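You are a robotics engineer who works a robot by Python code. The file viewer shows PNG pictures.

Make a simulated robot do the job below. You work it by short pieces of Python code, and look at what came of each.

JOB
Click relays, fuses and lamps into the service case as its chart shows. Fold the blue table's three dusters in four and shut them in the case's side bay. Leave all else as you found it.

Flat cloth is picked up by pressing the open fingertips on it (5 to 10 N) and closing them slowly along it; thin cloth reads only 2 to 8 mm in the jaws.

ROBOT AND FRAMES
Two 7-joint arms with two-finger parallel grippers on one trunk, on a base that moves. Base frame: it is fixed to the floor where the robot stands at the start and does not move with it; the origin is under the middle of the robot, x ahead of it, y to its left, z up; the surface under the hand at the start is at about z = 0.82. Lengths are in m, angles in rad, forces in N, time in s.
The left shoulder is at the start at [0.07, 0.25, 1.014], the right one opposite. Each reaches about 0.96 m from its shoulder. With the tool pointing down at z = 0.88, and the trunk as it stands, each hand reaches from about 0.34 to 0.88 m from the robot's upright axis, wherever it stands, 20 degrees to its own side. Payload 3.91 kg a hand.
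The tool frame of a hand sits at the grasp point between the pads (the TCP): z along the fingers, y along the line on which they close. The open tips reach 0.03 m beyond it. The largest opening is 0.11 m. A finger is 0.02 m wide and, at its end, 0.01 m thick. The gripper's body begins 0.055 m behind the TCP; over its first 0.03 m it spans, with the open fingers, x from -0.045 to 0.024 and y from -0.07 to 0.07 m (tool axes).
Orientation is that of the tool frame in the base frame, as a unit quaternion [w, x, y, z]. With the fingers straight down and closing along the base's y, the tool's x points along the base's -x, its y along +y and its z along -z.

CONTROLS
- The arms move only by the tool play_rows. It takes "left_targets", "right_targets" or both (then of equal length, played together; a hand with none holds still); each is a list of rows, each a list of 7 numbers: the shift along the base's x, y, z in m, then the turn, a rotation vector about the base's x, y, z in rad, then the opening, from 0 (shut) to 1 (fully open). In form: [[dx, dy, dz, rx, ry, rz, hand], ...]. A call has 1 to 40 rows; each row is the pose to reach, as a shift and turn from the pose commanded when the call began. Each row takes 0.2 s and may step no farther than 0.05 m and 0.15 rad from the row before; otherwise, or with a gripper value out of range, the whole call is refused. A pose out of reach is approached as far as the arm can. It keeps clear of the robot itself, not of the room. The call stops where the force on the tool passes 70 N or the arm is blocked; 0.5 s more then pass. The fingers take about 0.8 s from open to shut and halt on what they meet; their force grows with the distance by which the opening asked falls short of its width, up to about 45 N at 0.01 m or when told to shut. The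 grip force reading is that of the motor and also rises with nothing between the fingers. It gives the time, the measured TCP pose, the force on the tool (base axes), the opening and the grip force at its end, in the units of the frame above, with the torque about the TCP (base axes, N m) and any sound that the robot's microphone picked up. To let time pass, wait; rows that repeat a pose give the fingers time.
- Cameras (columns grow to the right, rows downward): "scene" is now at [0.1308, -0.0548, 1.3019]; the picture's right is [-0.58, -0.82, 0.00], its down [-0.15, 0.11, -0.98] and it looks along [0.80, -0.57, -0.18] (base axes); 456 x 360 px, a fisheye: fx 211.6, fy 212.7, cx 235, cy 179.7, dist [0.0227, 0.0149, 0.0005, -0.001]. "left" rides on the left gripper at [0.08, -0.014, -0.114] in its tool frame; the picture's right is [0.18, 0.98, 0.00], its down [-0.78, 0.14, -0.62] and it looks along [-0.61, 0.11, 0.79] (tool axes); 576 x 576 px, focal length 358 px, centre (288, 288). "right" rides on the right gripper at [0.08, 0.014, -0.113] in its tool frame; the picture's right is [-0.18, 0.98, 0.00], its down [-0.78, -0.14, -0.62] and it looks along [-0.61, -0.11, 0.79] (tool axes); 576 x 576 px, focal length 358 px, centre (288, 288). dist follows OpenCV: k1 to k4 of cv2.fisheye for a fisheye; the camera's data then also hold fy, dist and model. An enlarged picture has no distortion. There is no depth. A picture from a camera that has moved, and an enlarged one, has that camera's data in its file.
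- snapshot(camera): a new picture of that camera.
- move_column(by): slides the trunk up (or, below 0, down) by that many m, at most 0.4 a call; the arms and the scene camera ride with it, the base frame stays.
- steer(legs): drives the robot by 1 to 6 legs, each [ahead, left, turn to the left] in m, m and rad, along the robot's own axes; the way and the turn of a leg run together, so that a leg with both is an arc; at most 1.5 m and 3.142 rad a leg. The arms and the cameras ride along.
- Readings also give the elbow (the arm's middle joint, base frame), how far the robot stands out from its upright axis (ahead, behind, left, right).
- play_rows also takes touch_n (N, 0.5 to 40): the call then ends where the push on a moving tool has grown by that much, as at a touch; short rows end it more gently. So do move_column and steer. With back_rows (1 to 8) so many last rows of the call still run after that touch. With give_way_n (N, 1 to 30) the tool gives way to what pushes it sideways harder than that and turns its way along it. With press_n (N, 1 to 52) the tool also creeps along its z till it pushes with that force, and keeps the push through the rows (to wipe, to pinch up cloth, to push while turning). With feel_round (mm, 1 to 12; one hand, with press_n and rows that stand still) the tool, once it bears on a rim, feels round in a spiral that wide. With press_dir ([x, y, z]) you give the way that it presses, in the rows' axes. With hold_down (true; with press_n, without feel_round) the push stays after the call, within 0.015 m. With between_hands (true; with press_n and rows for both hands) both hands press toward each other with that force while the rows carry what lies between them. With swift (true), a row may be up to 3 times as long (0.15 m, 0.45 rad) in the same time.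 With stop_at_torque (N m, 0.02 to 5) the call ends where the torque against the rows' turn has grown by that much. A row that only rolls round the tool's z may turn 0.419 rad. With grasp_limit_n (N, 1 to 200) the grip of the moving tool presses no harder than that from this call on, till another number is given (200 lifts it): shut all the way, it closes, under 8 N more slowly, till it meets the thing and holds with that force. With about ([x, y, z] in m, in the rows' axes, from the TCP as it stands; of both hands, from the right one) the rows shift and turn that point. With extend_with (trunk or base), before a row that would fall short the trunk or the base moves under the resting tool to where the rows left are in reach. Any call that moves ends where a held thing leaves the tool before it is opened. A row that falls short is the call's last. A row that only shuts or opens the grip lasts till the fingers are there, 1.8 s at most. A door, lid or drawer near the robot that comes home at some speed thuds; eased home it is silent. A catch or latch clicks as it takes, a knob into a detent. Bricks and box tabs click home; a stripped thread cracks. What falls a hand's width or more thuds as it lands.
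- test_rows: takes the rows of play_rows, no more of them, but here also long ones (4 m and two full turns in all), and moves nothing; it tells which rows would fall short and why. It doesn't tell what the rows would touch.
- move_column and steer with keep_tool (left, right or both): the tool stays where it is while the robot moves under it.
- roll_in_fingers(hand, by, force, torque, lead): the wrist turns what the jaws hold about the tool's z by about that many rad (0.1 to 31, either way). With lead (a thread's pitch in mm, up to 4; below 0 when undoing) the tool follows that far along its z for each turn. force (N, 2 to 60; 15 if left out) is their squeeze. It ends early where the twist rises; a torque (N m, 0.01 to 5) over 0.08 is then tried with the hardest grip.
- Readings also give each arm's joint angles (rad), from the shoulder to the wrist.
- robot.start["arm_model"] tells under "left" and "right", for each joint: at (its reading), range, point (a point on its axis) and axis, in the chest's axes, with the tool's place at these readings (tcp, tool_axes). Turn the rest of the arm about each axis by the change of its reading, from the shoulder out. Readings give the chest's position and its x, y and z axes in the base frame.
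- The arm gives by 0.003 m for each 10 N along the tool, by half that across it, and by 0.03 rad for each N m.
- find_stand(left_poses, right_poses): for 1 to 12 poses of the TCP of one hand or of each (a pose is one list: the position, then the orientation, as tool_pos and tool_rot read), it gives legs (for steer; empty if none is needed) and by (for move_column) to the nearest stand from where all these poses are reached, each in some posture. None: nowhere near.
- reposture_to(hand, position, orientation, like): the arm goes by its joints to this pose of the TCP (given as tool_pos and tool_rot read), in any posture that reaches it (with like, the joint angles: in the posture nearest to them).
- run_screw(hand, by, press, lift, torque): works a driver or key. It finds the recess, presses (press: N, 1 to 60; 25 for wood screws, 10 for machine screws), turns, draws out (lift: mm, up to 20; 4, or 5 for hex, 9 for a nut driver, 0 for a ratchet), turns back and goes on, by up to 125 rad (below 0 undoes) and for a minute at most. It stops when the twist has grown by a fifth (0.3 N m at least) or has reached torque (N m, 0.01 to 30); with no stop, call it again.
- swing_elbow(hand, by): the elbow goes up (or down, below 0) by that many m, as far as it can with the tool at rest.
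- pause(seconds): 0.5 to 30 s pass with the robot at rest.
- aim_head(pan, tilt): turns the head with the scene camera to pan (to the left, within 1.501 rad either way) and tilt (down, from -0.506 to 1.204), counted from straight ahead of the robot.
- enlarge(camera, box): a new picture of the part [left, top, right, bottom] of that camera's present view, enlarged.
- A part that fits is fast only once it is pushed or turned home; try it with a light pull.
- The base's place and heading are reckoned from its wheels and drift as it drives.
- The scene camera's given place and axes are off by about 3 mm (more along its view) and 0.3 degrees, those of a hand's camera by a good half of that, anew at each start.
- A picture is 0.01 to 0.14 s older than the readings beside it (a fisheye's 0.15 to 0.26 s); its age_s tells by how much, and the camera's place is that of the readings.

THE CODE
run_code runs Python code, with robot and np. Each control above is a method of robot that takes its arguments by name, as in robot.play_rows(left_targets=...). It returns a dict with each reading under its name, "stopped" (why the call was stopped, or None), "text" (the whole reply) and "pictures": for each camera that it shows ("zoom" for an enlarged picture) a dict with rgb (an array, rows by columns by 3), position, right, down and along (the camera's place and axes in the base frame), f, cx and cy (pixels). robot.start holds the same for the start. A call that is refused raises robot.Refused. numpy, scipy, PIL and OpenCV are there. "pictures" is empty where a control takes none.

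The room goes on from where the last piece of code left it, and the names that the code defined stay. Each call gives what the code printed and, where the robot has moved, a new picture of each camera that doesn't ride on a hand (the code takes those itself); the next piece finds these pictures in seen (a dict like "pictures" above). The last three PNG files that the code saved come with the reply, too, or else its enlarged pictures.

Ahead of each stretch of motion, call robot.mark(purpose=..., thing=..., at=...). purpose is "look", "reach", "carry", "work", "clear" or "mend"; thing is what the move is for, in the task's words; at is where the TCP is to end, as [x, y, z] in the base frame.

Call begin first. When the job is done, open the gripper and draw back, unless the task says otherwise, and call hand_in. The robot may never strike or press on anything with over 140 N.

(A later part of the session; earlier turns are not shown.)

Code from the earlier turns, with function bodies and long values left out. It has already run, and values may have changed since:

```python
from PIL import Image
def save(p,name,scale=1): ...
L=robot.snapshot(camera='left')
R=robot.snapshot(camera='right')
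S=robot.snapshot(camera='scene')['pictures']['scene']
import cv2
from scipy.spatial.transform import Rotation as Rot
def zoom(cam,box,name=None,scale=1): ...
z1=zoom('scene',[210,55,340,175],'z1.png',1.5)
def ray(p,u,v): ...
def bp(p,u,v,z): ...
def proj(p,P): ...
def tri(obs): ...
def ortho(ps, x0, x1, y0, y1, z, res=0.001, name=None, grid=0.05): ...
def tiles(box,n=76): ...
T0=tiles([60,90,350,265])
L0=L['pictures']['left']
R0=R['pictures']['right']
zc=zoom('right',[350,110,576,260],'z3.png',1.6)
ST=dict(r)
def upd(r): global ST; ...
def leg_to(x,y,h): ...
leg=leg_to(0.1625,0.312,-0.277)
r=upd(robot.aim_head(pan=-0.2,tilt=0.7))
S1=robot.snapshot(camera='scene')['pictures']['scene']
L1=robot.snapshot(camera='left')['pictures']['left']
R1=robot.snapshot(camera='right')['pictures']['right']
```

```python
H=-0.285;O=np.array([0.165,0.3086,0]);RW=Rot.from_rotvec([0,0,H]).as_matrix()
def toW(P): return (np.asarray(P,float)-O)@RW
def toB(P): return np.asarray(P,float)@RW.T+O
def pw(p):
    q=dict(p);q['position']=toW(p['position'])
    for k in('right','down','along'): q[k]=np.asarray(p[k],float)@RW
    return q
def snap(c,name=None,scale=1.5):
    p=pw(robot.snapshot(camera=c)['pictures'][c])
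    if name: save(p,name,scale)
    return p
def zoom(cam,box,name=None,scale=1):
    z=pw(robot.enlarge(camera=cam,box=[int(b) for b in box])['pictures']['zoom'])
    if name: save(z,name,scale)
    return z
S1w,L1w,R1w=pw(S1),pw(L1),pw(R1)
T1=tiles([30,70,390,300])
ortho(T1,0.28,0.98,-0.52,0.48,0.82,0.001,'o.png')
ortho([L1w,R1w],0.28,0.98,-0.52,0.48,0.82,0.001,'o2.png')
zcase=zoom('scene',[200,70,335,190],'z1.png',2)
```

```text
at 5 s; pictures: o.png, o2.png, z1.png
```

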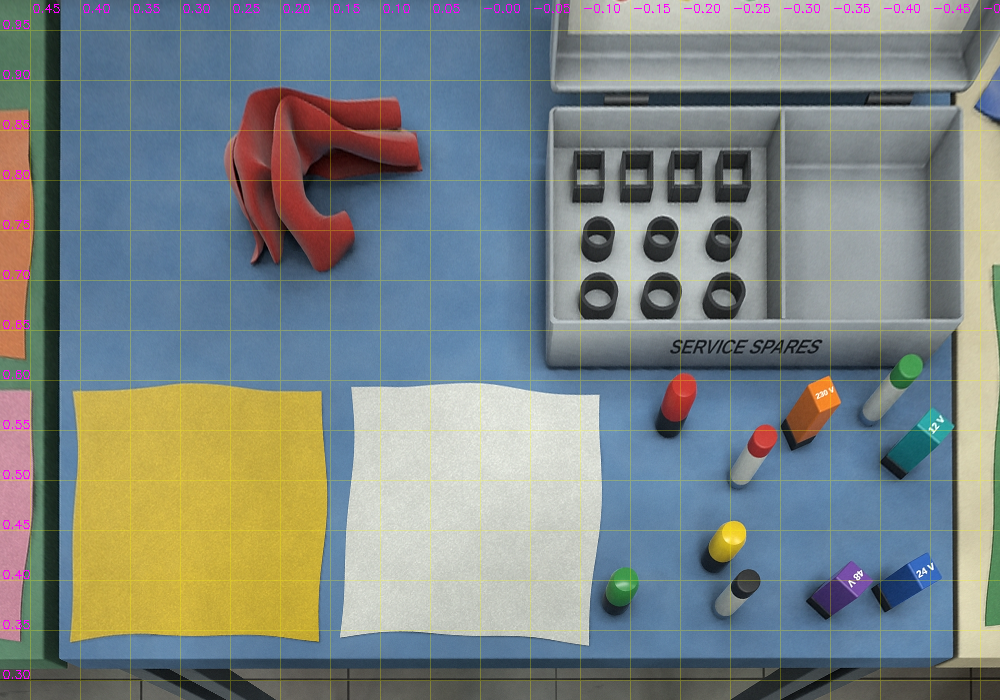

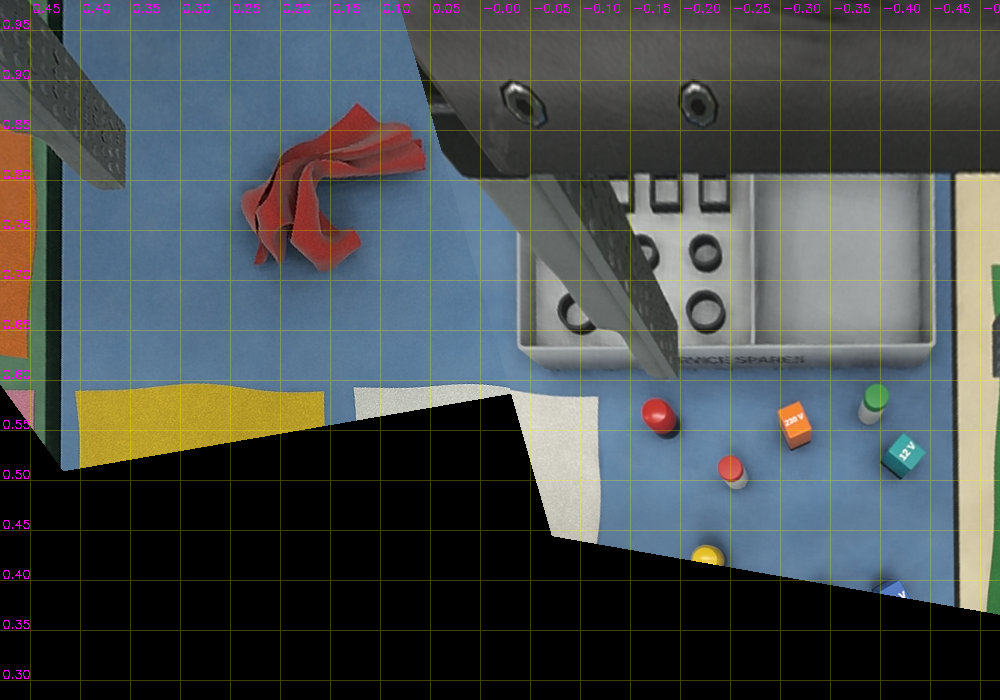

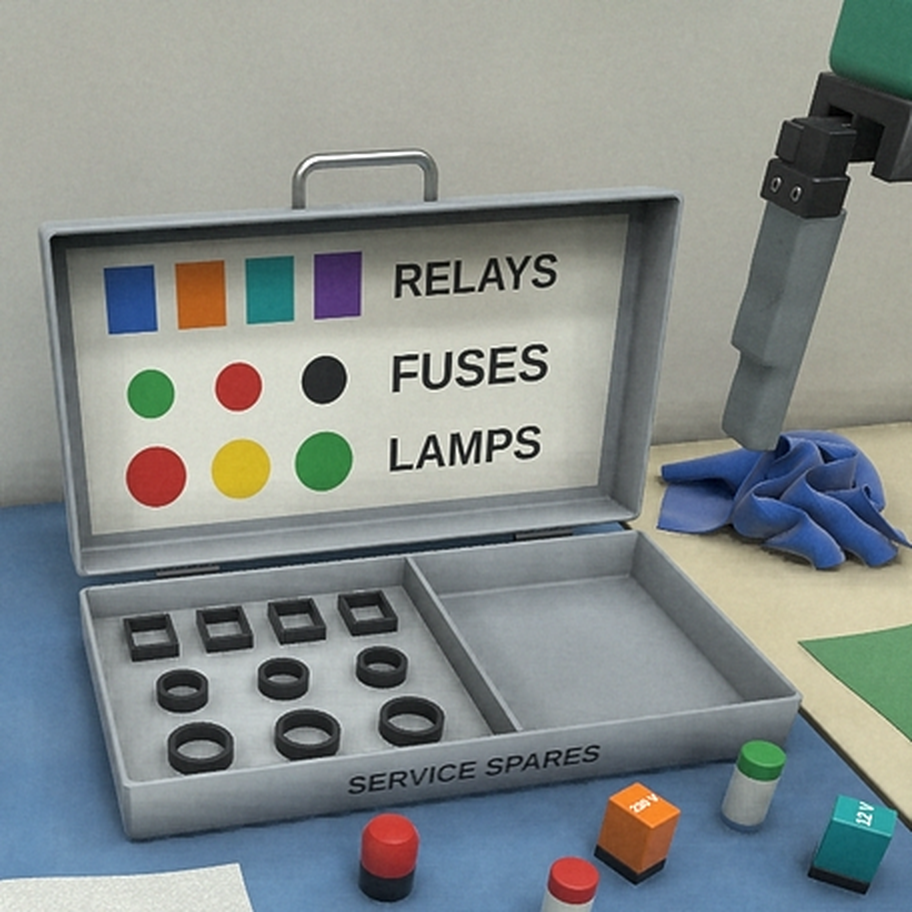

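```python
np.set_printoptions(precision=4,suppress=True,linewidth=160)
z1w=pw(z1)
def sc(p,s,u,v): return (p,(u+.5)/s-.5,(v+.5)/s-.5)
F={'FRtop':[sc(zcase,2,801,695),sc(R1w,1.5,325,374),sc(z1w,1.5,549,610)],
'FLtop':[sc(zcase,2,123,786),sc(R1w,1.5,833,295),sc(z1w,1.5,29,527)],
'BLtop':[sc(zcase,2,82,592),sc(z1w,1.5,106,413)],
'BRtop':[sc(zcase,2,640,531),sc(z1w,1.5,538,470)],
'lidTL':[sc(zcase,2,42,228),sc(z1w,1.5,116,157)],
'lidTR':[sc(zcase,2,683,195),sc(z1w,1.5,619,192)],
'lidBL':[sc(zcase,2,80,574),sc(z1w,1.5,104,403)],
'lidBR':[sc(zcase,2,637,520),sc(z1w,1.5,543,458)],
'handle':[sc(zcase,2,365,156),sc(z1w,1.5,360,133)],
'lamp3':[sc(zcase,2,413,716),sc(R1w,1.5,592,369)],
'fuse3':[sc(zcase,2,382,662),sc(R1w,1.5,591,423)],
'lamp1':[sc(zcase,2,201,743),sc(L1w,1.5,66,94)],
'fuse1':[sc(zcase,2,182,686),sc(L1w,1.5,83,178)],
'relay1':[sc(zcase,2,151,629),sc(L1w,1.5,110,258)],
'gfuse':[sc(zcase,2,762,754),sc(R1w,1.5,376,310)],
'rfuse':[sc(zcase,2,573,871),sc(R1w,1.5,556,181)],
'orange':[sc(zcase,2,645,802),sc(R1w,1.5,475,268)],
'teal':[sc(zcase,2,866,812),sc(R1w,1.5,321,250)],
'rlamp':[sc(zcase,2,390,828),sc(R1w,1.5,659,240)],
}
for k,o in F.items(): print(k,*tri(o))
zl=zoom('left',[0,20,130,210],'z1.png',1.6)
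zr=zoom('right',[350,200,550,330],'z2.png',1.6)
zs=zoom('scene',[212,135,280,185],'z3.png',2)
```

```text
FRtop [ 0.6136 -0.4416  0.8581] [[0.8, 1.1], [-1.1, 1.1], [-2.1, -0.6]]
FLtop [ 0.6124 -0.0659  0.857 ] [[0.7, 1.0], [-1.9, 0.5], [-1.7, -1.5]]
BLtop [ 0.8148 -0.0671  0.8511] [[-0.1, 0.3], [0.1, -0.3]]
BRtop [ 0.8149 -0.4443  0.8532] [[-0.1, 0.3], [0.1, -0.3]]
lidTL [ 0.8576 -0.0653  1.0533] [[0.0, 2.1], [0.2, -2.0]]
lidTR [ 0.8493 -0.441   1.0554] [[-0.0, -0.4], [-0.2, 0.4]]
lidBL [ 0.8124 -0.0665  0.8636] [[-0.1, 1.6], [0.4, -1.5]]
lidBR [ 0.8263 -0.447   0.8569] [[0.0, -0.9], [-0.4, 0.9]]
handle [ 0.8769 -0.253   1.0769] [[-0.2, 1.4], [0.3, -1.4]]
lamp3 [ 0.6499 -0.231   0.8498] [[0.3, 0.3], [0.3, 0.4]]
fuse3 [ 0.7062 -0.2309  0.8478] [[0.4, 0.5], [0.4, 0.5]]
lamp1 [ 0.652  -0.1122  0.8481] [[-0.3, 0.2], [-0.3, 0.1]]
fuse1 [ 0.7064 -0.1118  0.8483] [[0.1, -0.1], [0.2, -0.0]]
relay1 [ 0.7664 -0.1031  0.8498] [[-0.2, 0.1], [-0.2, 0.1]]
gfuse [ 0.5635 -0.3862  0.8658] [[0.1, 0.1], [0.1, 0.1]]
rfuse [ 0.5006 -0.2569  0.8665] [[1.1, 0.8], [0.9, 1.0]]
orange [ 0.5463 -0.3138  0.8614] [[-0.8, -0.5], [-0.6, -0.6]]
teal [ 0.5157 -0.4133  0.8634] [[-1.0, -0.4], [-0.8, -0.6]]
rlamp [ 0.5525 -0.188   0.8583] [[1.8, 1.8], [1.7, 1.8]]
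at 5 s; pictures: z1.png, z2.png, z3.png
```

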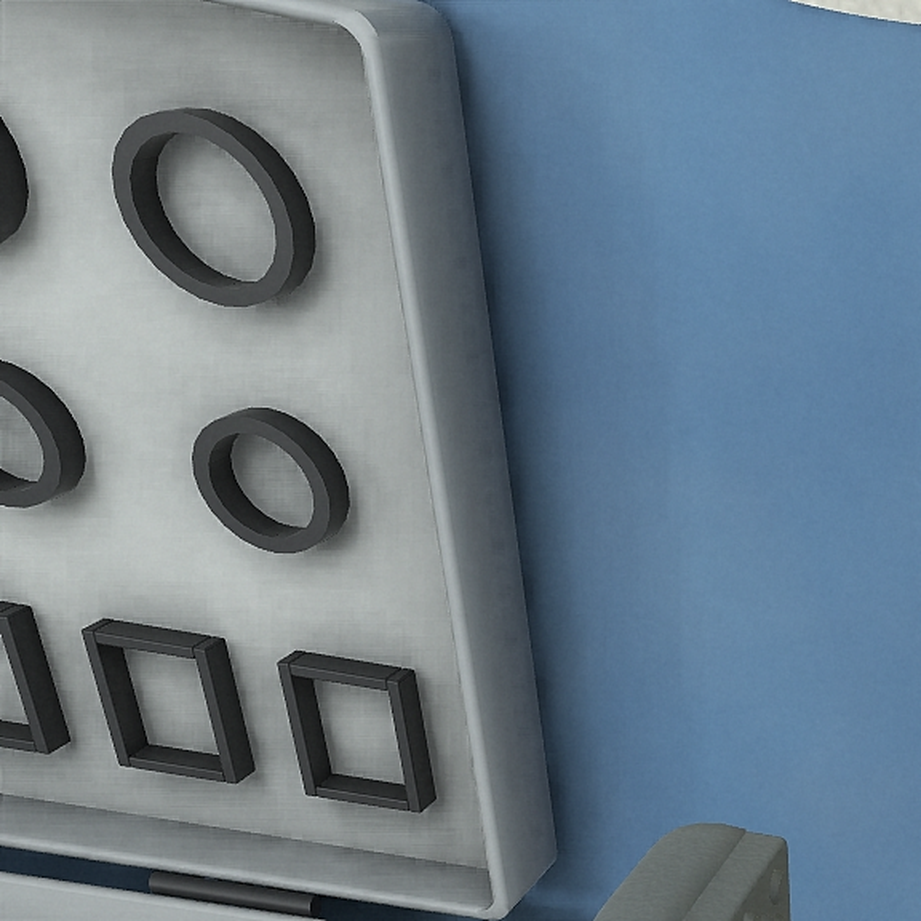

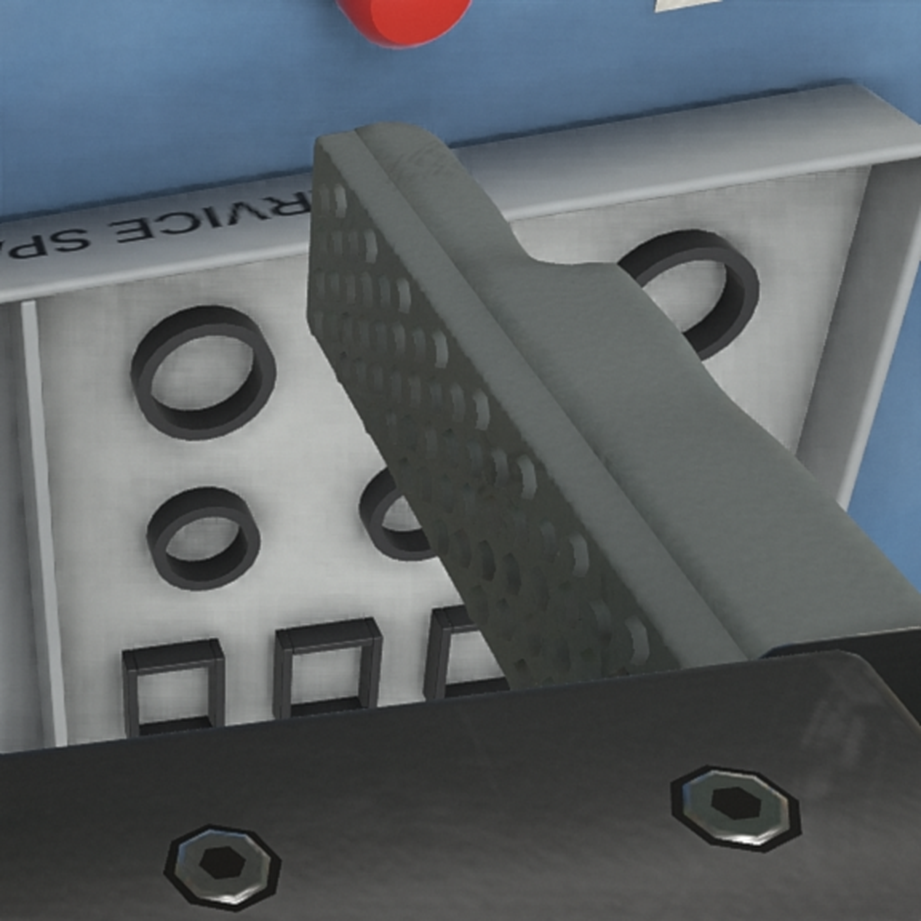

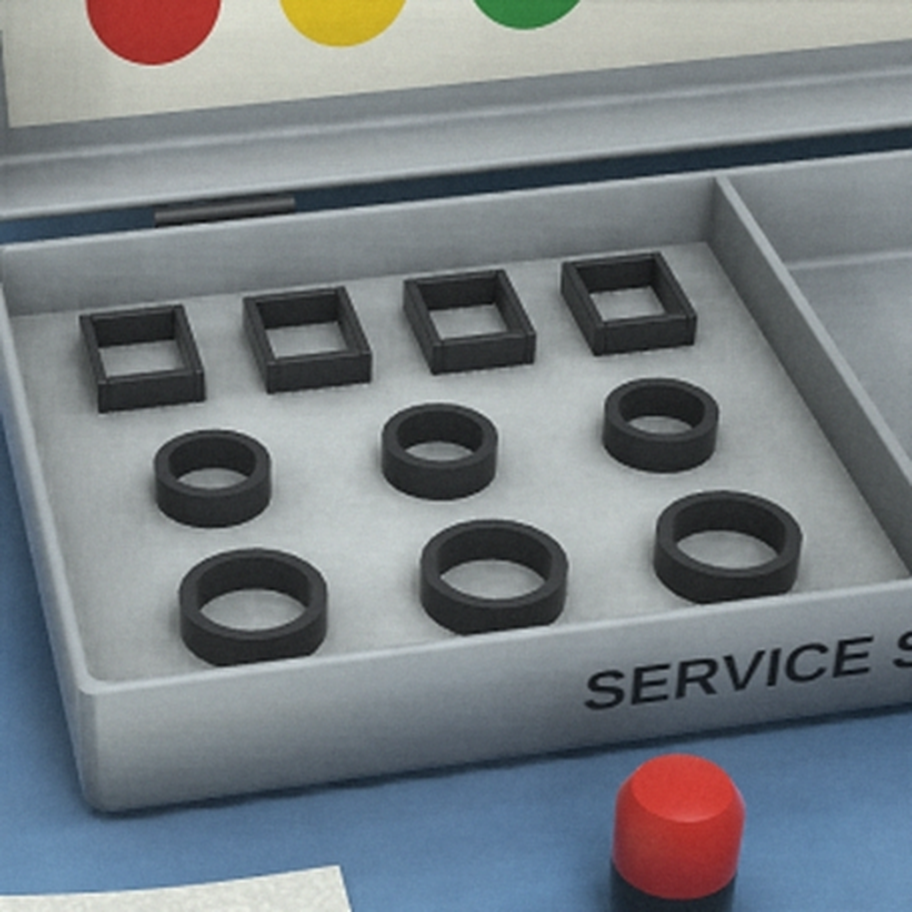

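```python
from scipy.optimize import least_squares
from scipy.ndimage import map_coordinates,gaussian_filter
def zoom_at(cam,P,half,ref=None,name=None,scale=1):
    ref=ref or snap(cam)
    u,v=proj(ref,P);hh,ww=ref['rgb'].shape[:2]
    l=int(np.clip(u-half,0,ww-2*half));t=int(np.clip(v-half,0,hh-2*half))
    return zoom(cam,[l,t,l+2*half,t+2*half],name,scale)
def seg(a,b,n=10,m=0.15):
    t=np.linspace(m,1-m,n)[:,None];a=np.asarray(a,float);b=np.asarray(b,float)
    return a+(b-a)*t,np.tile((b-a)/np.linalg.norm(b-a),(n,1))
def circ(c,r_,a0=0,a1=2*np.pi,n=32):
    a=np.linspace(a0,a1,n,endpoint=False)
    return np.asarray(c)+r_*np.stack([np.cos(a),np.sin(a),0*a],1),np.stack([-np.sin(a),np.cos(a),0*a],1)
def cat(l): return np.concatenate([a for a,b in l]),np.concatenate([b for a,b in l])
def rect_pts(x,y,z,yaw,a,b):
    c,s=np.cos(yaw),np.sin(yaw)
    return np.array([[x+c*i*a/2-s*j*b/2,y+s*i*a/2+c*j*b/2,z] for i,j in((1,1),(1,-1),(-1,-1),(-1,1))])
def rect(x,y,z,yaw,a,b,n=10):
    P=rect_pts(x,y,z,yaw,a,b);return cat([seg(P[i],P[(i+1)%4],n) for i in range(4)])
def fit_edges(pics,model,p0,rngs=(0.004,0.002,0.001,0.0007),prior=None):
    p=np.array(p0,float);ims=[gaussian_filter(np.asarray(q['rgb'],float),(1.2,1.2,0)) for q in pics]
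    for rg in rngs:
        obs=[]
        for q,im in zip(pics,ims):
            P,T=model(p,q);uv=proj(q,P);tv=proj(q,P+1e-4*T)-uv;tv/=np.linalg.norm(tv,axis=1)[:,None];nv=np.stack([-tv[:,1],tv[:,0]],1)
            k=max(2,rg*q['f']/np.linalg.norm(P.mean(0)-q['position']));s=np.arange(-k-1,k+1.01,0.5)
            pts=uv[:,None]+s[None,:,None]*nv[:,None]
            val=np.stack([map_coordinates(im[...,c],[pts[...,1],pts[...,0]],order=1,mode='nearest') for c in range(3)],-1)
            g=np.linalg.norm(val[:,2:]-val[:,:-2],axis=-1)*np.exp(-0.5*(s[1:-1]/k)**2);j=g.argmax(1)
            w=np.clip(g.max(1)/6,0,1)*((uv>2).all(1)&(uv<im.shape[0]-3).all(1))
            obs.append((q,uv+s[1:-1][j][:,None]*nv,nv,w*np.linalg.norm(P.mean(0)-q['position'])/q['f']*1000))
        def res(pp):
            o=[((proj(q,model(pp,q)[0])-t)*nv).sum(1)*w for q,t,nv,w in obs]
            if prior is not None: o.append((pp-p0)*np.array(prior))
            return np.nan_to_num(np.concatenate(o))
        so=least_squares(res,p,loss='cauchy',f_scale=max(0.15,rg*200),x_scale=0.001);p=so.x
    return p,float(np.median(np.abs(so.fun)))
def draw(q,P,col=(255,255,0),im=None):
    im=np.ascontiguousarray(np.asarray(q['rgb']).astype(np.uint8)).copy() if im is None else im
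    for u,v in proj(q,P):
        if np.isfinite(u) and abs(u)<5000 and abs(v)<5000: cv2.circle(im,(int(round(u)),int(round(v))),1,col,-1)
    return im
def sheet(ims,name,cols=4,size=300):
    ims=[cv2.resize(np.asarray(i).astype(np.uint8),(size,size),interpolation=cv2.INTER_AREA if i.shape[0]>size else cv2.INTER_CUBIC) for i in ims]
    while len(ims)%cols: ims.append(np.zeros_like(ims[0]))
    Image.fromarray(np.vstack([np.hstack(ims[i:i+cols]) for i in range(0,len(ims),cols)])).save(name)
TP=tiles([245,160,375,262],n=50)
ortho(TP,0.33,0.61,-0.46,-0.08,0.862,0.0004,'o.png',grid=0.02)
TR=[zoom('right',[l,t,l+180,t+180]) for l in (130,280,396) for t in (0,100)]
ortho(TR,0.33,0.61,-0.46,-0.08,0.862,0.0004,'o2.png',grid=0.02)
```

```text
at 5 s; pictures: o.png, o2.png
```

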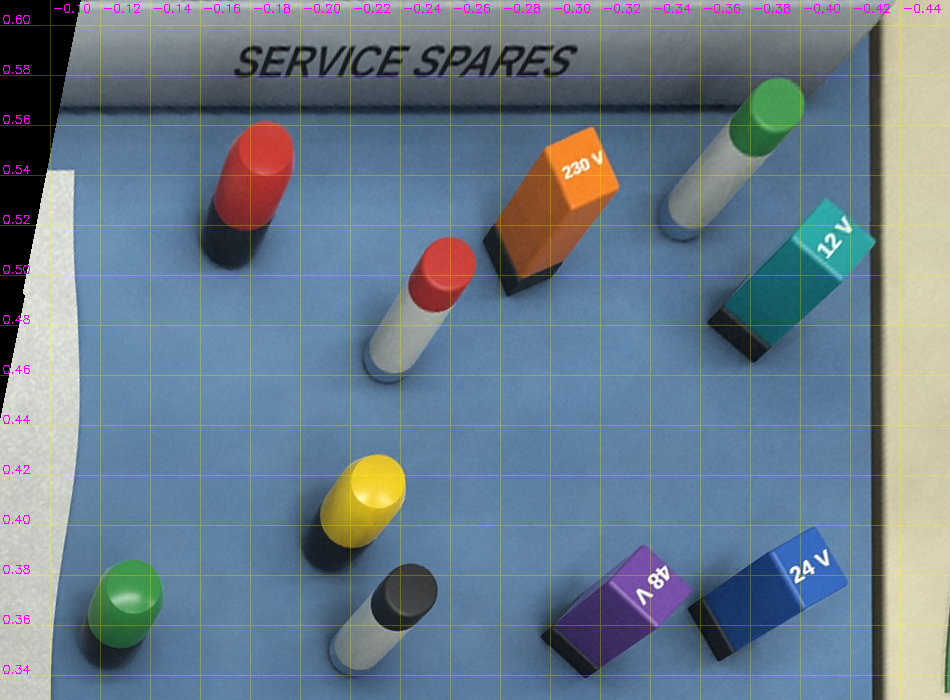

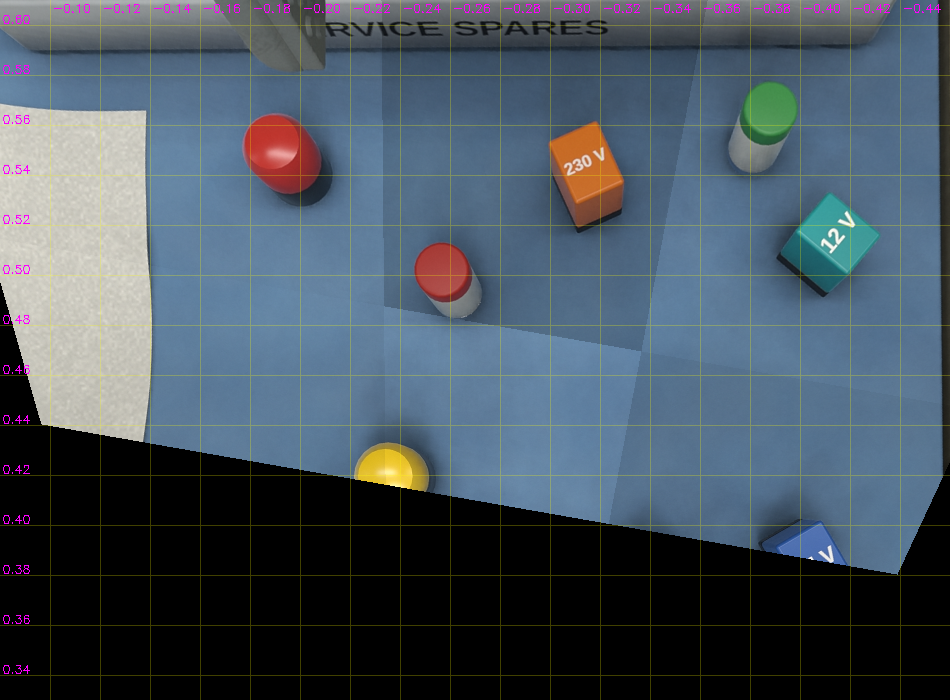

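```python
def q2R(q): return Rot.from_quat([q[1],q[2],q[3],q[0]])
def R2q(R): x,y,z,w=R.as_quat();return [float(w),float(x),float(y),float(z)]
RWr=Rot.from_matrix(RW);DOWN=Rot.from_rotvec([0,np.pi,0])
def ori(yaw=0,tilt=0,roll=0):
    # degrees; tilt>0: the fingers point forward (along the hand's heading); roll about the heading
    return Rot.from_euler('z',yaw,degrees=True)*Rot.from_euler('y',-tilt,degrees=True)*Rot.from_euler('x',roll,degrees=True)*DOWN
def pose(h): return toW(ST[h+'_tool_pos']),RWr.inv()*q2R(ST[h+'_tool_rot'])
def ypr(R):
    e=(R*DOWN.inv()).as_euler('ZYX',degrees=True);return np.array([e[0],-e[1],e[2]])
def mark(purpose,thing,at): robot.mark(purpose=purpose,thing=thing,at=[float(round(x,4)) for x in toB(at)])
def row(p0,R0,p,R,g): return [float(x) for x in (*(RW@(np.asarray(p)-p0)),*(RW@(R*R0.inv()).as_rotvec()),np.clip(g,0,1))]
def test(h,poses):
    p0,R0=pose(h);rows=[row(p0,R0,p,R,1) for p,R in poses]
    return robot.test_rows(**{h+'_targets':rows})['text']
AM=robot.start['arm_model']
def fk(h,q,full=False):
    m=AM[h];R=np.eye(3);t=np.zeros(3);pts=[]
    for i in range(7):
        a=np.array(m['axis'][i]);a/=np.linalg.norm(a);c=np.array(m['point'][i]);pts.append(R@c+t)
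        Ri=Rot.from_rotvec(a*(q[i]-m['at'][i])).as_matrix();t=R@(c-Ri@c)+t;R=R@Ri
    C=np.array(ST['chest axes']).T;c0=np.array(ST['chest position'])
    p=toW(C@(R@np.array(m['tcp'])+t)+c0);Rm=Rot.from_matrix(RW.T@C@R@np.array(m['tool_axes']).T)
    if full: return p,Rm,np.array([toW(C@x+c0) for x in pts])
    return p,Rm
def ik(h,p,R,q0,w=0.003):
    rg=np.array(AM[h]['range']);q0=np.clip(q0,rg[:,0]+0.031,rg[:,1]-0.031)
    def f(q):
        a,b=fk(h,q);return np.r_[a-p,0.2*(b*R.inv()).as_rotvec(),w*(q-q0)]
    so=least_squares(f,q0,bounds=(rg[:,0]+0.03,rg[:,1]-0.03));return so.x,np.linalg.norm(so.fun[:6])
for h in('left','right'): print(pose(h)[0],ypr(pose(h)[1]),fk(h,ST[h+'_joint angles'])[0])
parts={'blue':(0.384,-0.404,30),'orange':(0.544,-0.314,23),'teal':(0.515,-0.414,50),'purple':(0.376,-0.340,44)}
q=np.array(ST['right_joint angles'])
for k,(x,y,a) in parts.items():
    print(k,*ik('right',[x,y,0.872],ori(a),q));print(test('right',[([x,y,0.95],ori(a)),([x,y,0.872],ori(a)),([x,y,0.95],ori(a)),([0.766,-0.103,0.95],ori(0)),([0.766,-0.103,0.89],ori(0))]))
print(ik('right',[0.766,-0.103,0.89],ori(0),q))
```

```text
[0.6462 0.1433 1.1737] [-0.4656 -0.1469  0.2101] [0.6417 0.1441 1.176 ]
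[ 0.4883 -0.332   1.1071] [ 0.2314 -0.3565  0.0653] [ 0.4845 -0.3308  1.11  ]
blue [ 2.4556  1.4905 -2.3347  2.2941 -1.445   1.6191 -2.8855] 5.9799452794581466e-05
every row is in reach
orange [ 2.195   0.9154 -2.2601  1.8949 -1.2685  1.3041 -2.7349] 2.9628397468837657e-05
every row is in reach
teal [ 1.9329  1.2034 -1.883   2.0267 -1.5684  1.5766 -2.972 ] 0.061316840302606236
right hand would fall short: row 1, 2, 3, 4 (row 1: joint 7 at its end (1 is at the shoulder); short by 0.055 m and 0.262 rad; another posture of the arm reaches the last pose; with extend_with the robot looks for a place from which the rows are in reach)
purple [ 2.4156  1.3141 -2.3293  2.3812 -1.3885  1.4805 -2.9295] 5.4172852293103615e-05
every row is in reach
(array([ 1.8814,  0.141 , -2.1235,  0.86  , -1.0028,  1.4162, -2.5565]), np.float64(0.00011588395046375264))
at 5 s; pictures: scene
```

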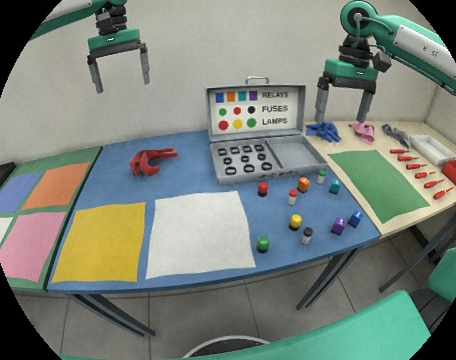

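```python
from scipy.spatial.transform import Slerp
G={'left':1.0,'right':1.0}
def Wd(w): return float(np.clip(w/0.11,0,1))
def brief(r,hs=('left','right')):
    s='t=%.1f stopped=%s'%(r['t'],r['stopped'])
    for h in hs:
        p,R=pose(h);s+='\n %s p=%s ypr=%s F=%s w=%.4f gf=%.1f q=%s'%(h,p,np.round(ypr(R),1),np.round(np.array(r[h+'_wrist_force'])@RW,1),r[h+'_width'],r[h+'_gripper_force'],np.round(r[h+'_joint angles'],2))
    known=('t:','left_','right_','trunk travel','robot x','stands out','chest ','head pan')
    ex=[l for l in r['text'].split('\n') if not l.startswith(known)]
    print(s+('\n '+' | '.join(ex) if ex else ''))
def plan(W,v=0.04,w=0.13,rad=0.04,ease=(2,3)):
    # W: {hand:[(p,R,g),...]} equal counts; None keeps the last value
    hs=list(W);n=len(W[hs[0]]);K={}
    for h in hs:
        p,R=pose(h);g=G[h];ks=[(p,R,g)]
        for a,b,c in W[h]:
            p=p if a is None else np.array(a,float);R=R if b is None else b;g=g if c is None else c;ks.append((p,R,g))
        K[h]=ks
    Ls=np.array([max(max(np.linalg.norm(K[h][i+1][0]-K[h][i][0]) for h in hs),1e-5) for i in range(n)])
    def lin(h,s):
        i=int(min(max(np.floor(s),0),n-1));t=s-i;a,b=K[h][i],K[h][i+1]
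        return a[0]+(b[0]-a[0])*t,Rot.from_rotvec((b[1]*a[1].inv()).as_rotvec()*t)*a[1],a[2]+(b[2]-a[2])*t
    def at(h,s):
        p,R,g=lin(h,s);i=int(round(s))
        if 0<i<n and rad>0:
            d0=min(0.5,rad/Ls[i-1]);d1=min(0.5,rad/Ls[i])
            if i-d0<s<i+d1:
                t=(s-(i-d0))/d0/2 if s<i else 0.5+(s-i)/d1/2
                p=(1-t)**2*lin(h,i-d0)[0]+2*t*(1-t)*K[h][i][0]+t*t*lin(h,i+d1)[0]
        return p,R,g
    ss=np.linspace(0,n,n*40+1);D={h:[at(h,s) for s in ss] for h in hs}
    c=np.r_[0,np.cumsum([max(max(np.linalg.norm(D[h][j+1][0]-D[h][j][0])/v,(D[h][j+1][1]*D[h][j][1].inv()).magnitude()/w,abs(D[h][j+1][2]-D[h][j][2])/0.25,1e-7) for h in hs) for j in range(len(ss)-1)])]
    N=1
    while True:
        k=np.arange(N);st=np.minimum(1,np.minimum((k+1)/(ease[0]+.5),(N-k)/(ease[1]+.5)))
        if st.sum()>=c[-1]: break
        N+=1
    s_=np.interp(np.cumsum(st)/st.sum()*c[-1],c,ss)
    return {h:[at(h,s) for s in s_] for h in hs}
def play(PL,show=True,**kw):
    hs=list(PL);N=len(PL[hs[0]]);base={h:pose(h) for h in hs}
    nch=int(np.ceil(N/40));cuts=np.linspace(0,N,nch+1).astype(int)
    for a,b in zip(cuts[:-1],cuts[1:]):
        r=upd(robot.play_rows(**{h+'_targets':[row(*base[h],*x) for x in PL[h][a:b]] for h in hs},**kw))
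        for h in hs: G[h]=PL[h][b-1][2];base[h]=PL[h][b-1][:2]
        if r['stopped']: break
    if show: brief(r,hs)
    return r
def check(PL):
    hs=list(PL);N=len(PL[hs[0]]);idx=np.unique(np.linspace(0,N-1,min(N,40)).astype(int))
    t=robot.test_rows(**{h+'_targets':[row(*pose(h),*PL[h][i]) for i in idx] for h in hs})['text'];return t
def go(h,wps,v=0.04,w=0.13,rad=0.04,ease=(2,3),**kw):
    PL=plan({h:wps},v,w,rad,ease);t=check(PL)
    if 'every row is in reach' not in t: raise RuntimeError(t)
    return play(PL,**kw)
def go2(wl,wr,v=0.04,w=0.13,rad=0.04,ease=(2,3),**kw):
    PL=plan({'left':wl,'right':wr},v,w,rad,ease);t=check(PL)
    if 'every row is in reach' not in t: raise RuntimeError(t)
    return play(PL,**kw)
def grip(h,g,n=1,**kw):
    r=upd(robot.play_rows(**{h+'_targets':[[0,0,0,0,0,0,g]]*n},**kw));G[h]=g;brief(r,[h]);return r
mark('reach','blue relay',[0.384,-0.404,0.872])
go('right',[([0.384,-0.404,0.925],ori(30),Wd(0.05))])
Rp=snap('right','r.png')
zz=zoom_at('right',[0.384,-0.404,0.85],70,Rp,'z1.png',1.3)
```

```text
t=7.9 stopped=None
 right p=[ 0.3832 -0.4028  0.926 ] ypr=[30.   0.   0.1] F=[ 0.  -0.1 -0.3] w=0.0497 gf=0.0 q=[ 2.43  1.47 -2.13  2.27 -1.32  1.74 -2.87]
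 right joints allow a turn about the tool's z of: [5.76, 0.0]
at 8 s; pictures: scene, r.png, z1.png
```

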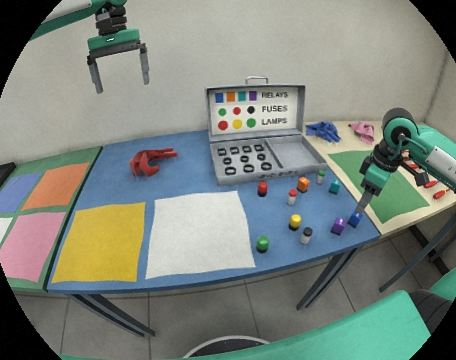

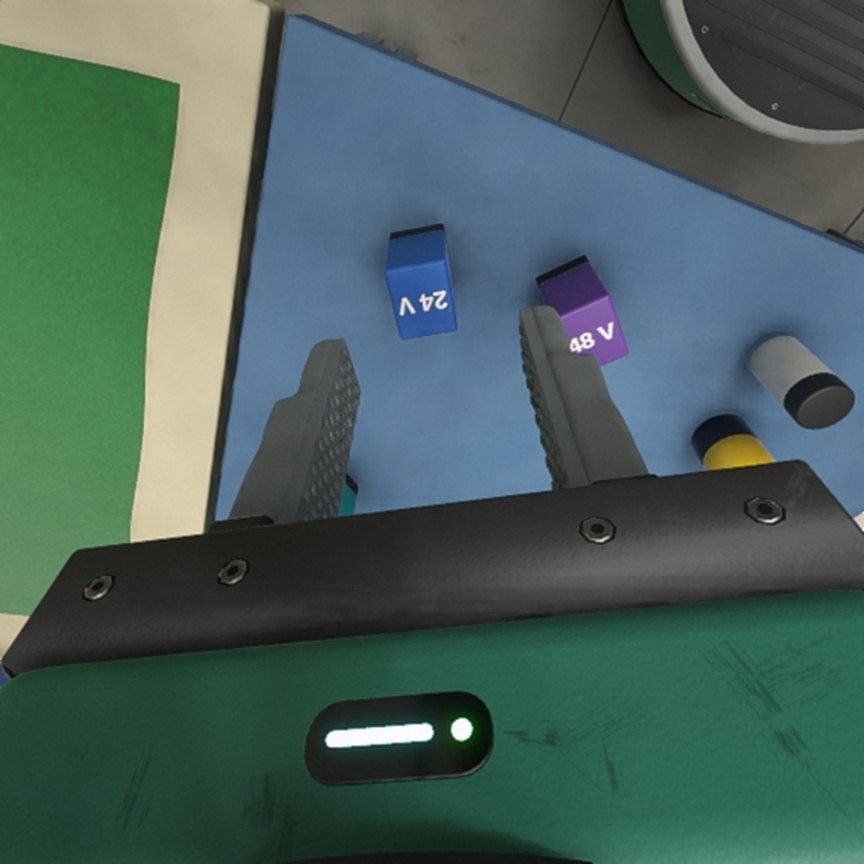

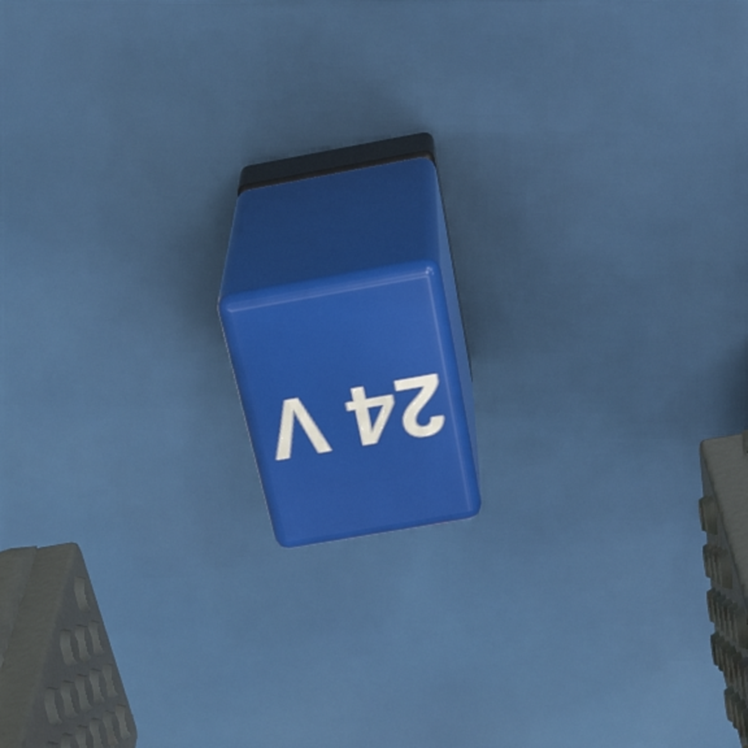

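```python
def relay_model(p,q):
    x,y,yaw,zt,zb,a,b=p
    l=[rect(x,y,zt,yaw,a,b)]
    P=rect_pts(x,y,zb,yaw,a+0.001,b+0.001)
    for i in range(4):
        m=(P[i]+P[(i+1)%4])/2;n=m-[x,y,zb];n/=np.linalg.norm(n);d=q['position']-m
        if q.get('vis') is None: q['vis']={}
        if i not in q['vis']: q['vis'][i]=n@d/np.linalg.norm(d)>0.15
        if q['vis'][i]: l.append(seg(P[i],P[(i+1)%4]))
    return cat(l)
for (u,v) in [(218,300),(440,259),(482,514),(278,549)]: print(bp(*sc(zz,1.3,u,v),0.862))
for (u,v) in [(242,167),(431,132)]: print(bp(*sc(zz,1.3,u,v),0.82))
p,R=pose('right')
for u,v in[(77,543),(701,440)]:
    o=R.inv().apply(zz['position']-p);d=R.inv().apply(ray(*sc(zz,1.3,u,v)));print('tip',o+d*(0.03-o[2])/d[2])
zs_=zoom_at('scene',[0.384,-0.404,0.845],22)
zz['vis']=None
pf,e=fit_edges([zz],relay_model,[0.3825,-0.404,0.52,0.862,0.82,0.026,0.021],prior=[0,0,0,3000,3000,0,0]);print(pf,np.degrees(pf[2]),e)
sheet([draw(zz,relay_model(pf,zz)[0]),draw(zs_,relay_model(pf,zs_)[0])],'z1.png',2,576)
```

```text
[ 0.3772 -0.4226  0.862 ]
[ 0.3664 -0.4041  0.862 ]
[ 0.3896 -0.3908  0.862 ]
[ 0.4005 -0.4092  0.862 ]
[ 0.3781 -0.4225  0.82  ]
[ 0.3674 -0.4038  0.82  ]
tip [ 0.0093 -0.0252  0.03  ]
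tip [0.0093 0.0267 0.03  ]
[ 0.3841 -0.4063  0.528   0.862   0.82    0.0255  0.0214] 30.254655548639505 0.029722651911962876
at 8 s; pictures: z1.png
```

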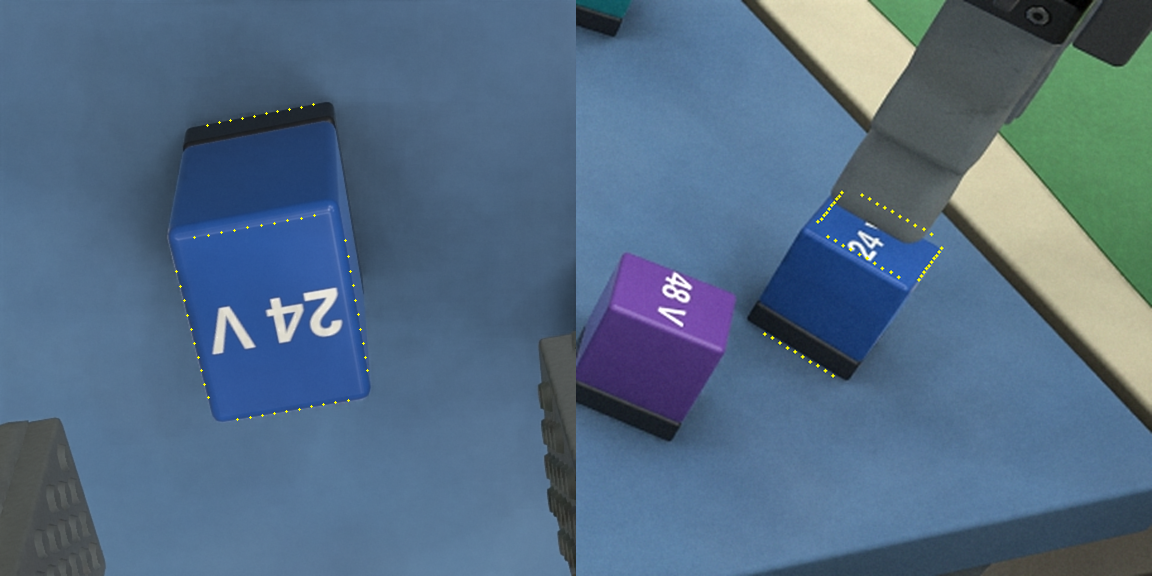

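```python
go('right',[([0.3837,-0.4073,0.905],ori(30.3),Wd(0.042)),([0.3837,-0.4073,0.872],None,None)],v=0.025,rad=0.01)
r=grip('right',0)
assert 0.016<r['right_width']<0.025
mark('carry','blue relay',[0.766,-0.103,0.89])
go('right',[([0.3837,-0.4073,0.95],None,None),([0.755,-0.11,0.95],ori(0),None),([0.765,-0.103,0.915],None,None)],rad=0.05)
Rp=snap('right','r.png')
zz=zoom_at('right',[0.766,-0.103,0.857],80,Rp,'z1.png',1.5)
zs_=zoom_at('scene',[0.766,-0.103,0.86],25,None,'z2.png',1.5)
```

```text
t=9.1 stopped=None
 right p=[ 0.384  -0.4072  0.8719] ypr=[30.5 -0.4 -0.1] F=[ 0.2 -0.   0.1] w=0.0418 gf=0.2 q=[ 2.32  1.51 -2.18  2.3  -1.45  1.65 -2.89]
 right joints allow a turn about the tool's z of: [5.76, 0.0]
t=9.7 stopped=None
 right p=[ 0.3839 -0.4071  0.8718] ypr=[30.5 -0.2 -0.1] F=[-0.2 -0.4  0.3] w=0.0206 gf=44.7 q=[ 2.32  1.51 -2.18  2.3  -1.45  1.65 -2.89]
 right joints allow a turn about the tool's z of: [5.76, 0.0]
t=14.2 stopped=None
 right p=[ 0.7649 -0.1037  0.9149] ypr=[-0.1  0.3  0.2] F=[-0.1  0.1 -0.3] w=0.0206 gf=44.9 q=[ 1.89  0.18 -2.02  0.89 -1.09  1.48 -2.52]
 right joints allow a turn about the tool's z of: [5.585, -0.524]
at 14 s; pictures: scene, r.png, z1.png, z2.png
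```

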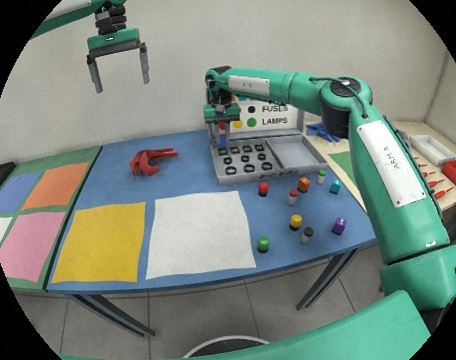

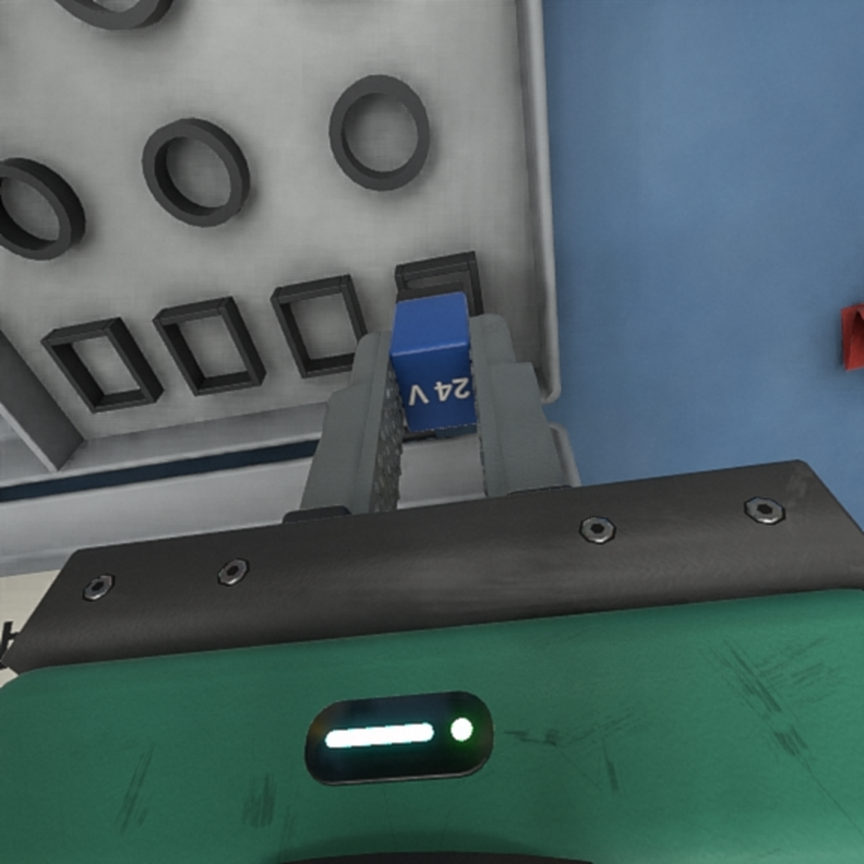

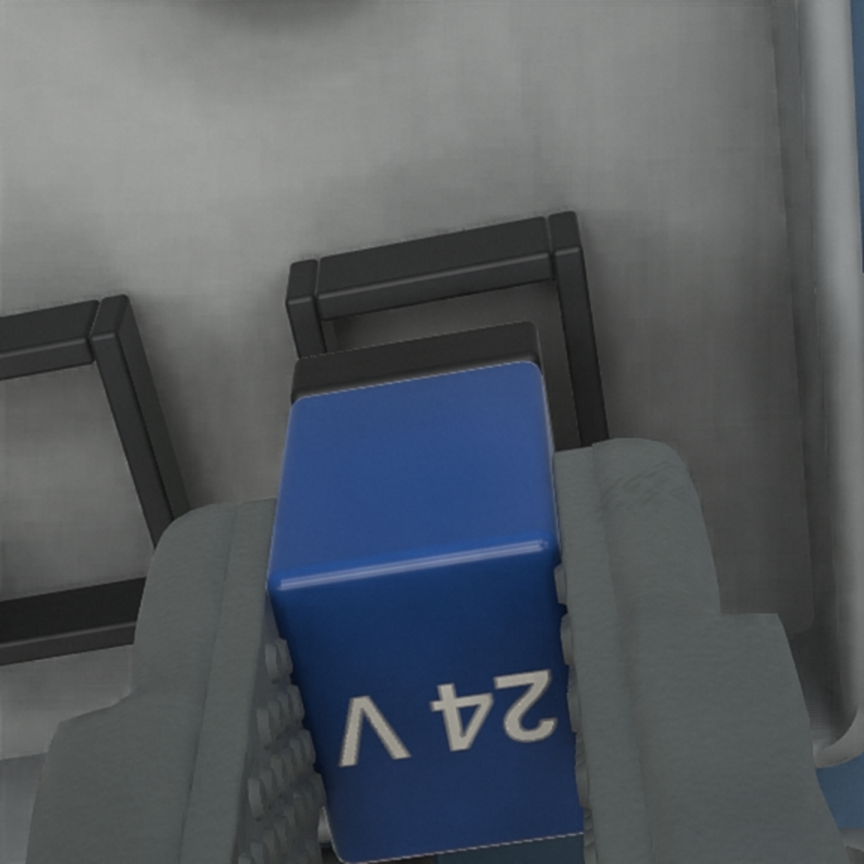

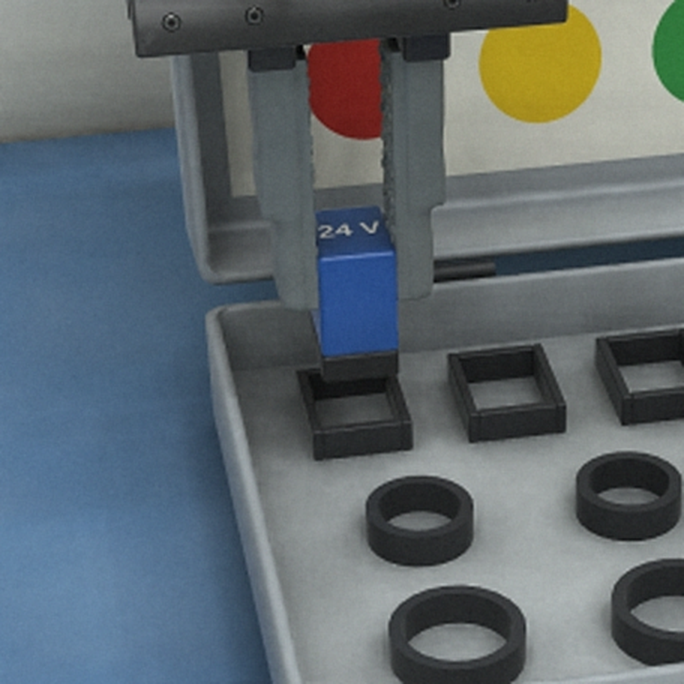

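```python
zA=zoom('right',[10,160,270,300]);zB=zoom('right',[70,30,310,170])
ortho([Rp,zA,zB,zz],0.66,0.80,-0.27,-0.07,0.849,0.0002,'o.png',grid=0.01)
zsk=zoom('scene',[212,135,280,185])
ortho([zsk],0.62,0.80,-0.27,-0.07,0.849,0.0002,'o2.png',grid=0.01)
for (a,b) in [((295,358),(325,382)),((535,321),(398,373))]:
    print('foot',tri([sc(zz,1.5,*a),sc(zs_,1.5,*b)]))
print('foot',tri([sc(zz,1.5,295,358),sc(zs_,1.5,398,373)]),tri([sc(zz,1.5,535,321),sc(zs_,1.5,325,382)]))
print('sock',tri([sc(zz,1.5,286,303),sc(zs_,1.5,412,421)]),tri([sc(zz,1.5,582,248),sc(zs_,1.5,313,432)]))
for zb in(0.861,0.863,0.865): print(zb,bp(*sc(zz,1.5,295,358),zb),bp(*sc(zz,1.5,535,321),zb))
```

```text
foot (array([ 0.7531, -0.1032,  0.8637]), [[75.5, -13.9], [23.6, -4.5]])
foot (array([ 0.7496, -0.1025,  0.8674]), [[-84.2, -3.9], [-25.8, -1.5]])
foot (array([ 0.7536, -0.1138,  0.8627]), [[-1.6, 0.3], [-0.5, 0.1]]) (array([ 0.7542, -0.0925,  0.8621]), [[-4.6, 0.1], [-1.5, 0.0]])
sock (array([ 0.7553, -0.1169,  0.8449]), [[-7.4, 1.0], [-2.5, 0.4]]) (array([ 0.7545, -0.0877,  0.8456]), [[-8.2, -0.1], [-2.7, -0.1]])
0.861 [ 0.7543 -0.1139  0.861 ] [ 0.7547 -0.0919  0.861 ]
0.863 [ 0.7535 -0.1136  0.863 ] [ 0.7539 -0.0919  0.863 ]
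0.865 [ 0.7526 -0.1133  0.865 ] [ 0.7531 -0.0918  0.865 ]
at 14 s; pictures: o.png, o2.png
```

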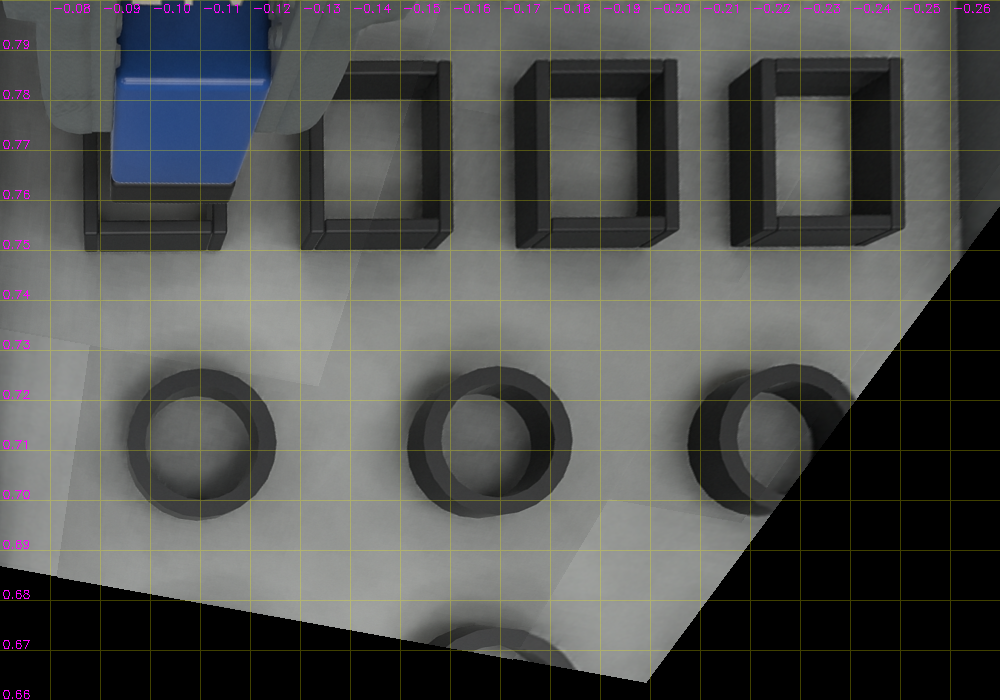

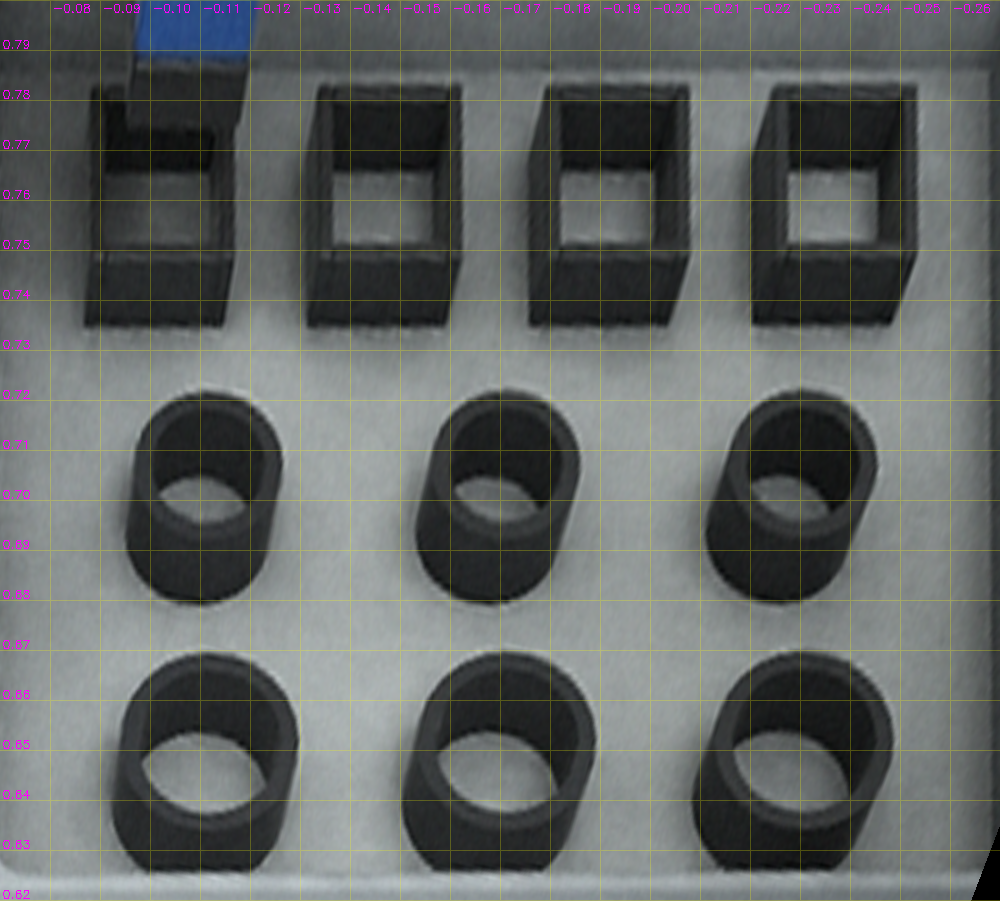

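```python
p,R=pose('right');x,y=p[0]+0.0048,p[1]+0.0012
mark('work','blue relay',[x,y,0.888])
r=go('right',[([x,y,0.906],ori(0.2),None),([x,y,0.882],None,None)],v=0.005,rad=0.002,ease=(0,0),touch_n=8)
Rp=snap('right')
zz=zoom_at('right',[0.766,-0.103,0.857],80,Rp,'z1.png',1.2)
zs_=zoom_at('scene',[0.766,-0.103,0.86],25,None,'z2.png',1.5)
```

```text
t=16.2 stopped=stopped in row 7 (right hand): the force on the tool changed by as much as was asked; the commanded pose now lies on the row's line, as far along as the tool got
 right p=[ 0.7699 -0.1015  0.8889] ypr=[ 0.  -0.1 -0.2] F=[ 0.3  2.3 -1.9] w=0.0206 gf=45.1 q=[ 1.85  0.16 -2.02  0.86 -1.1   1.46 -2.53]
 right joints allow a turn about the tool's z of: [5.585, -0.349] | heard: snap | stopped in row 7 (right hand): the force on the tool changed by as much as was asked; the commanded pose now lies on the row's line, as far along as the tool got
at 16 s; pictures: scene, z1.png, z2.png
```

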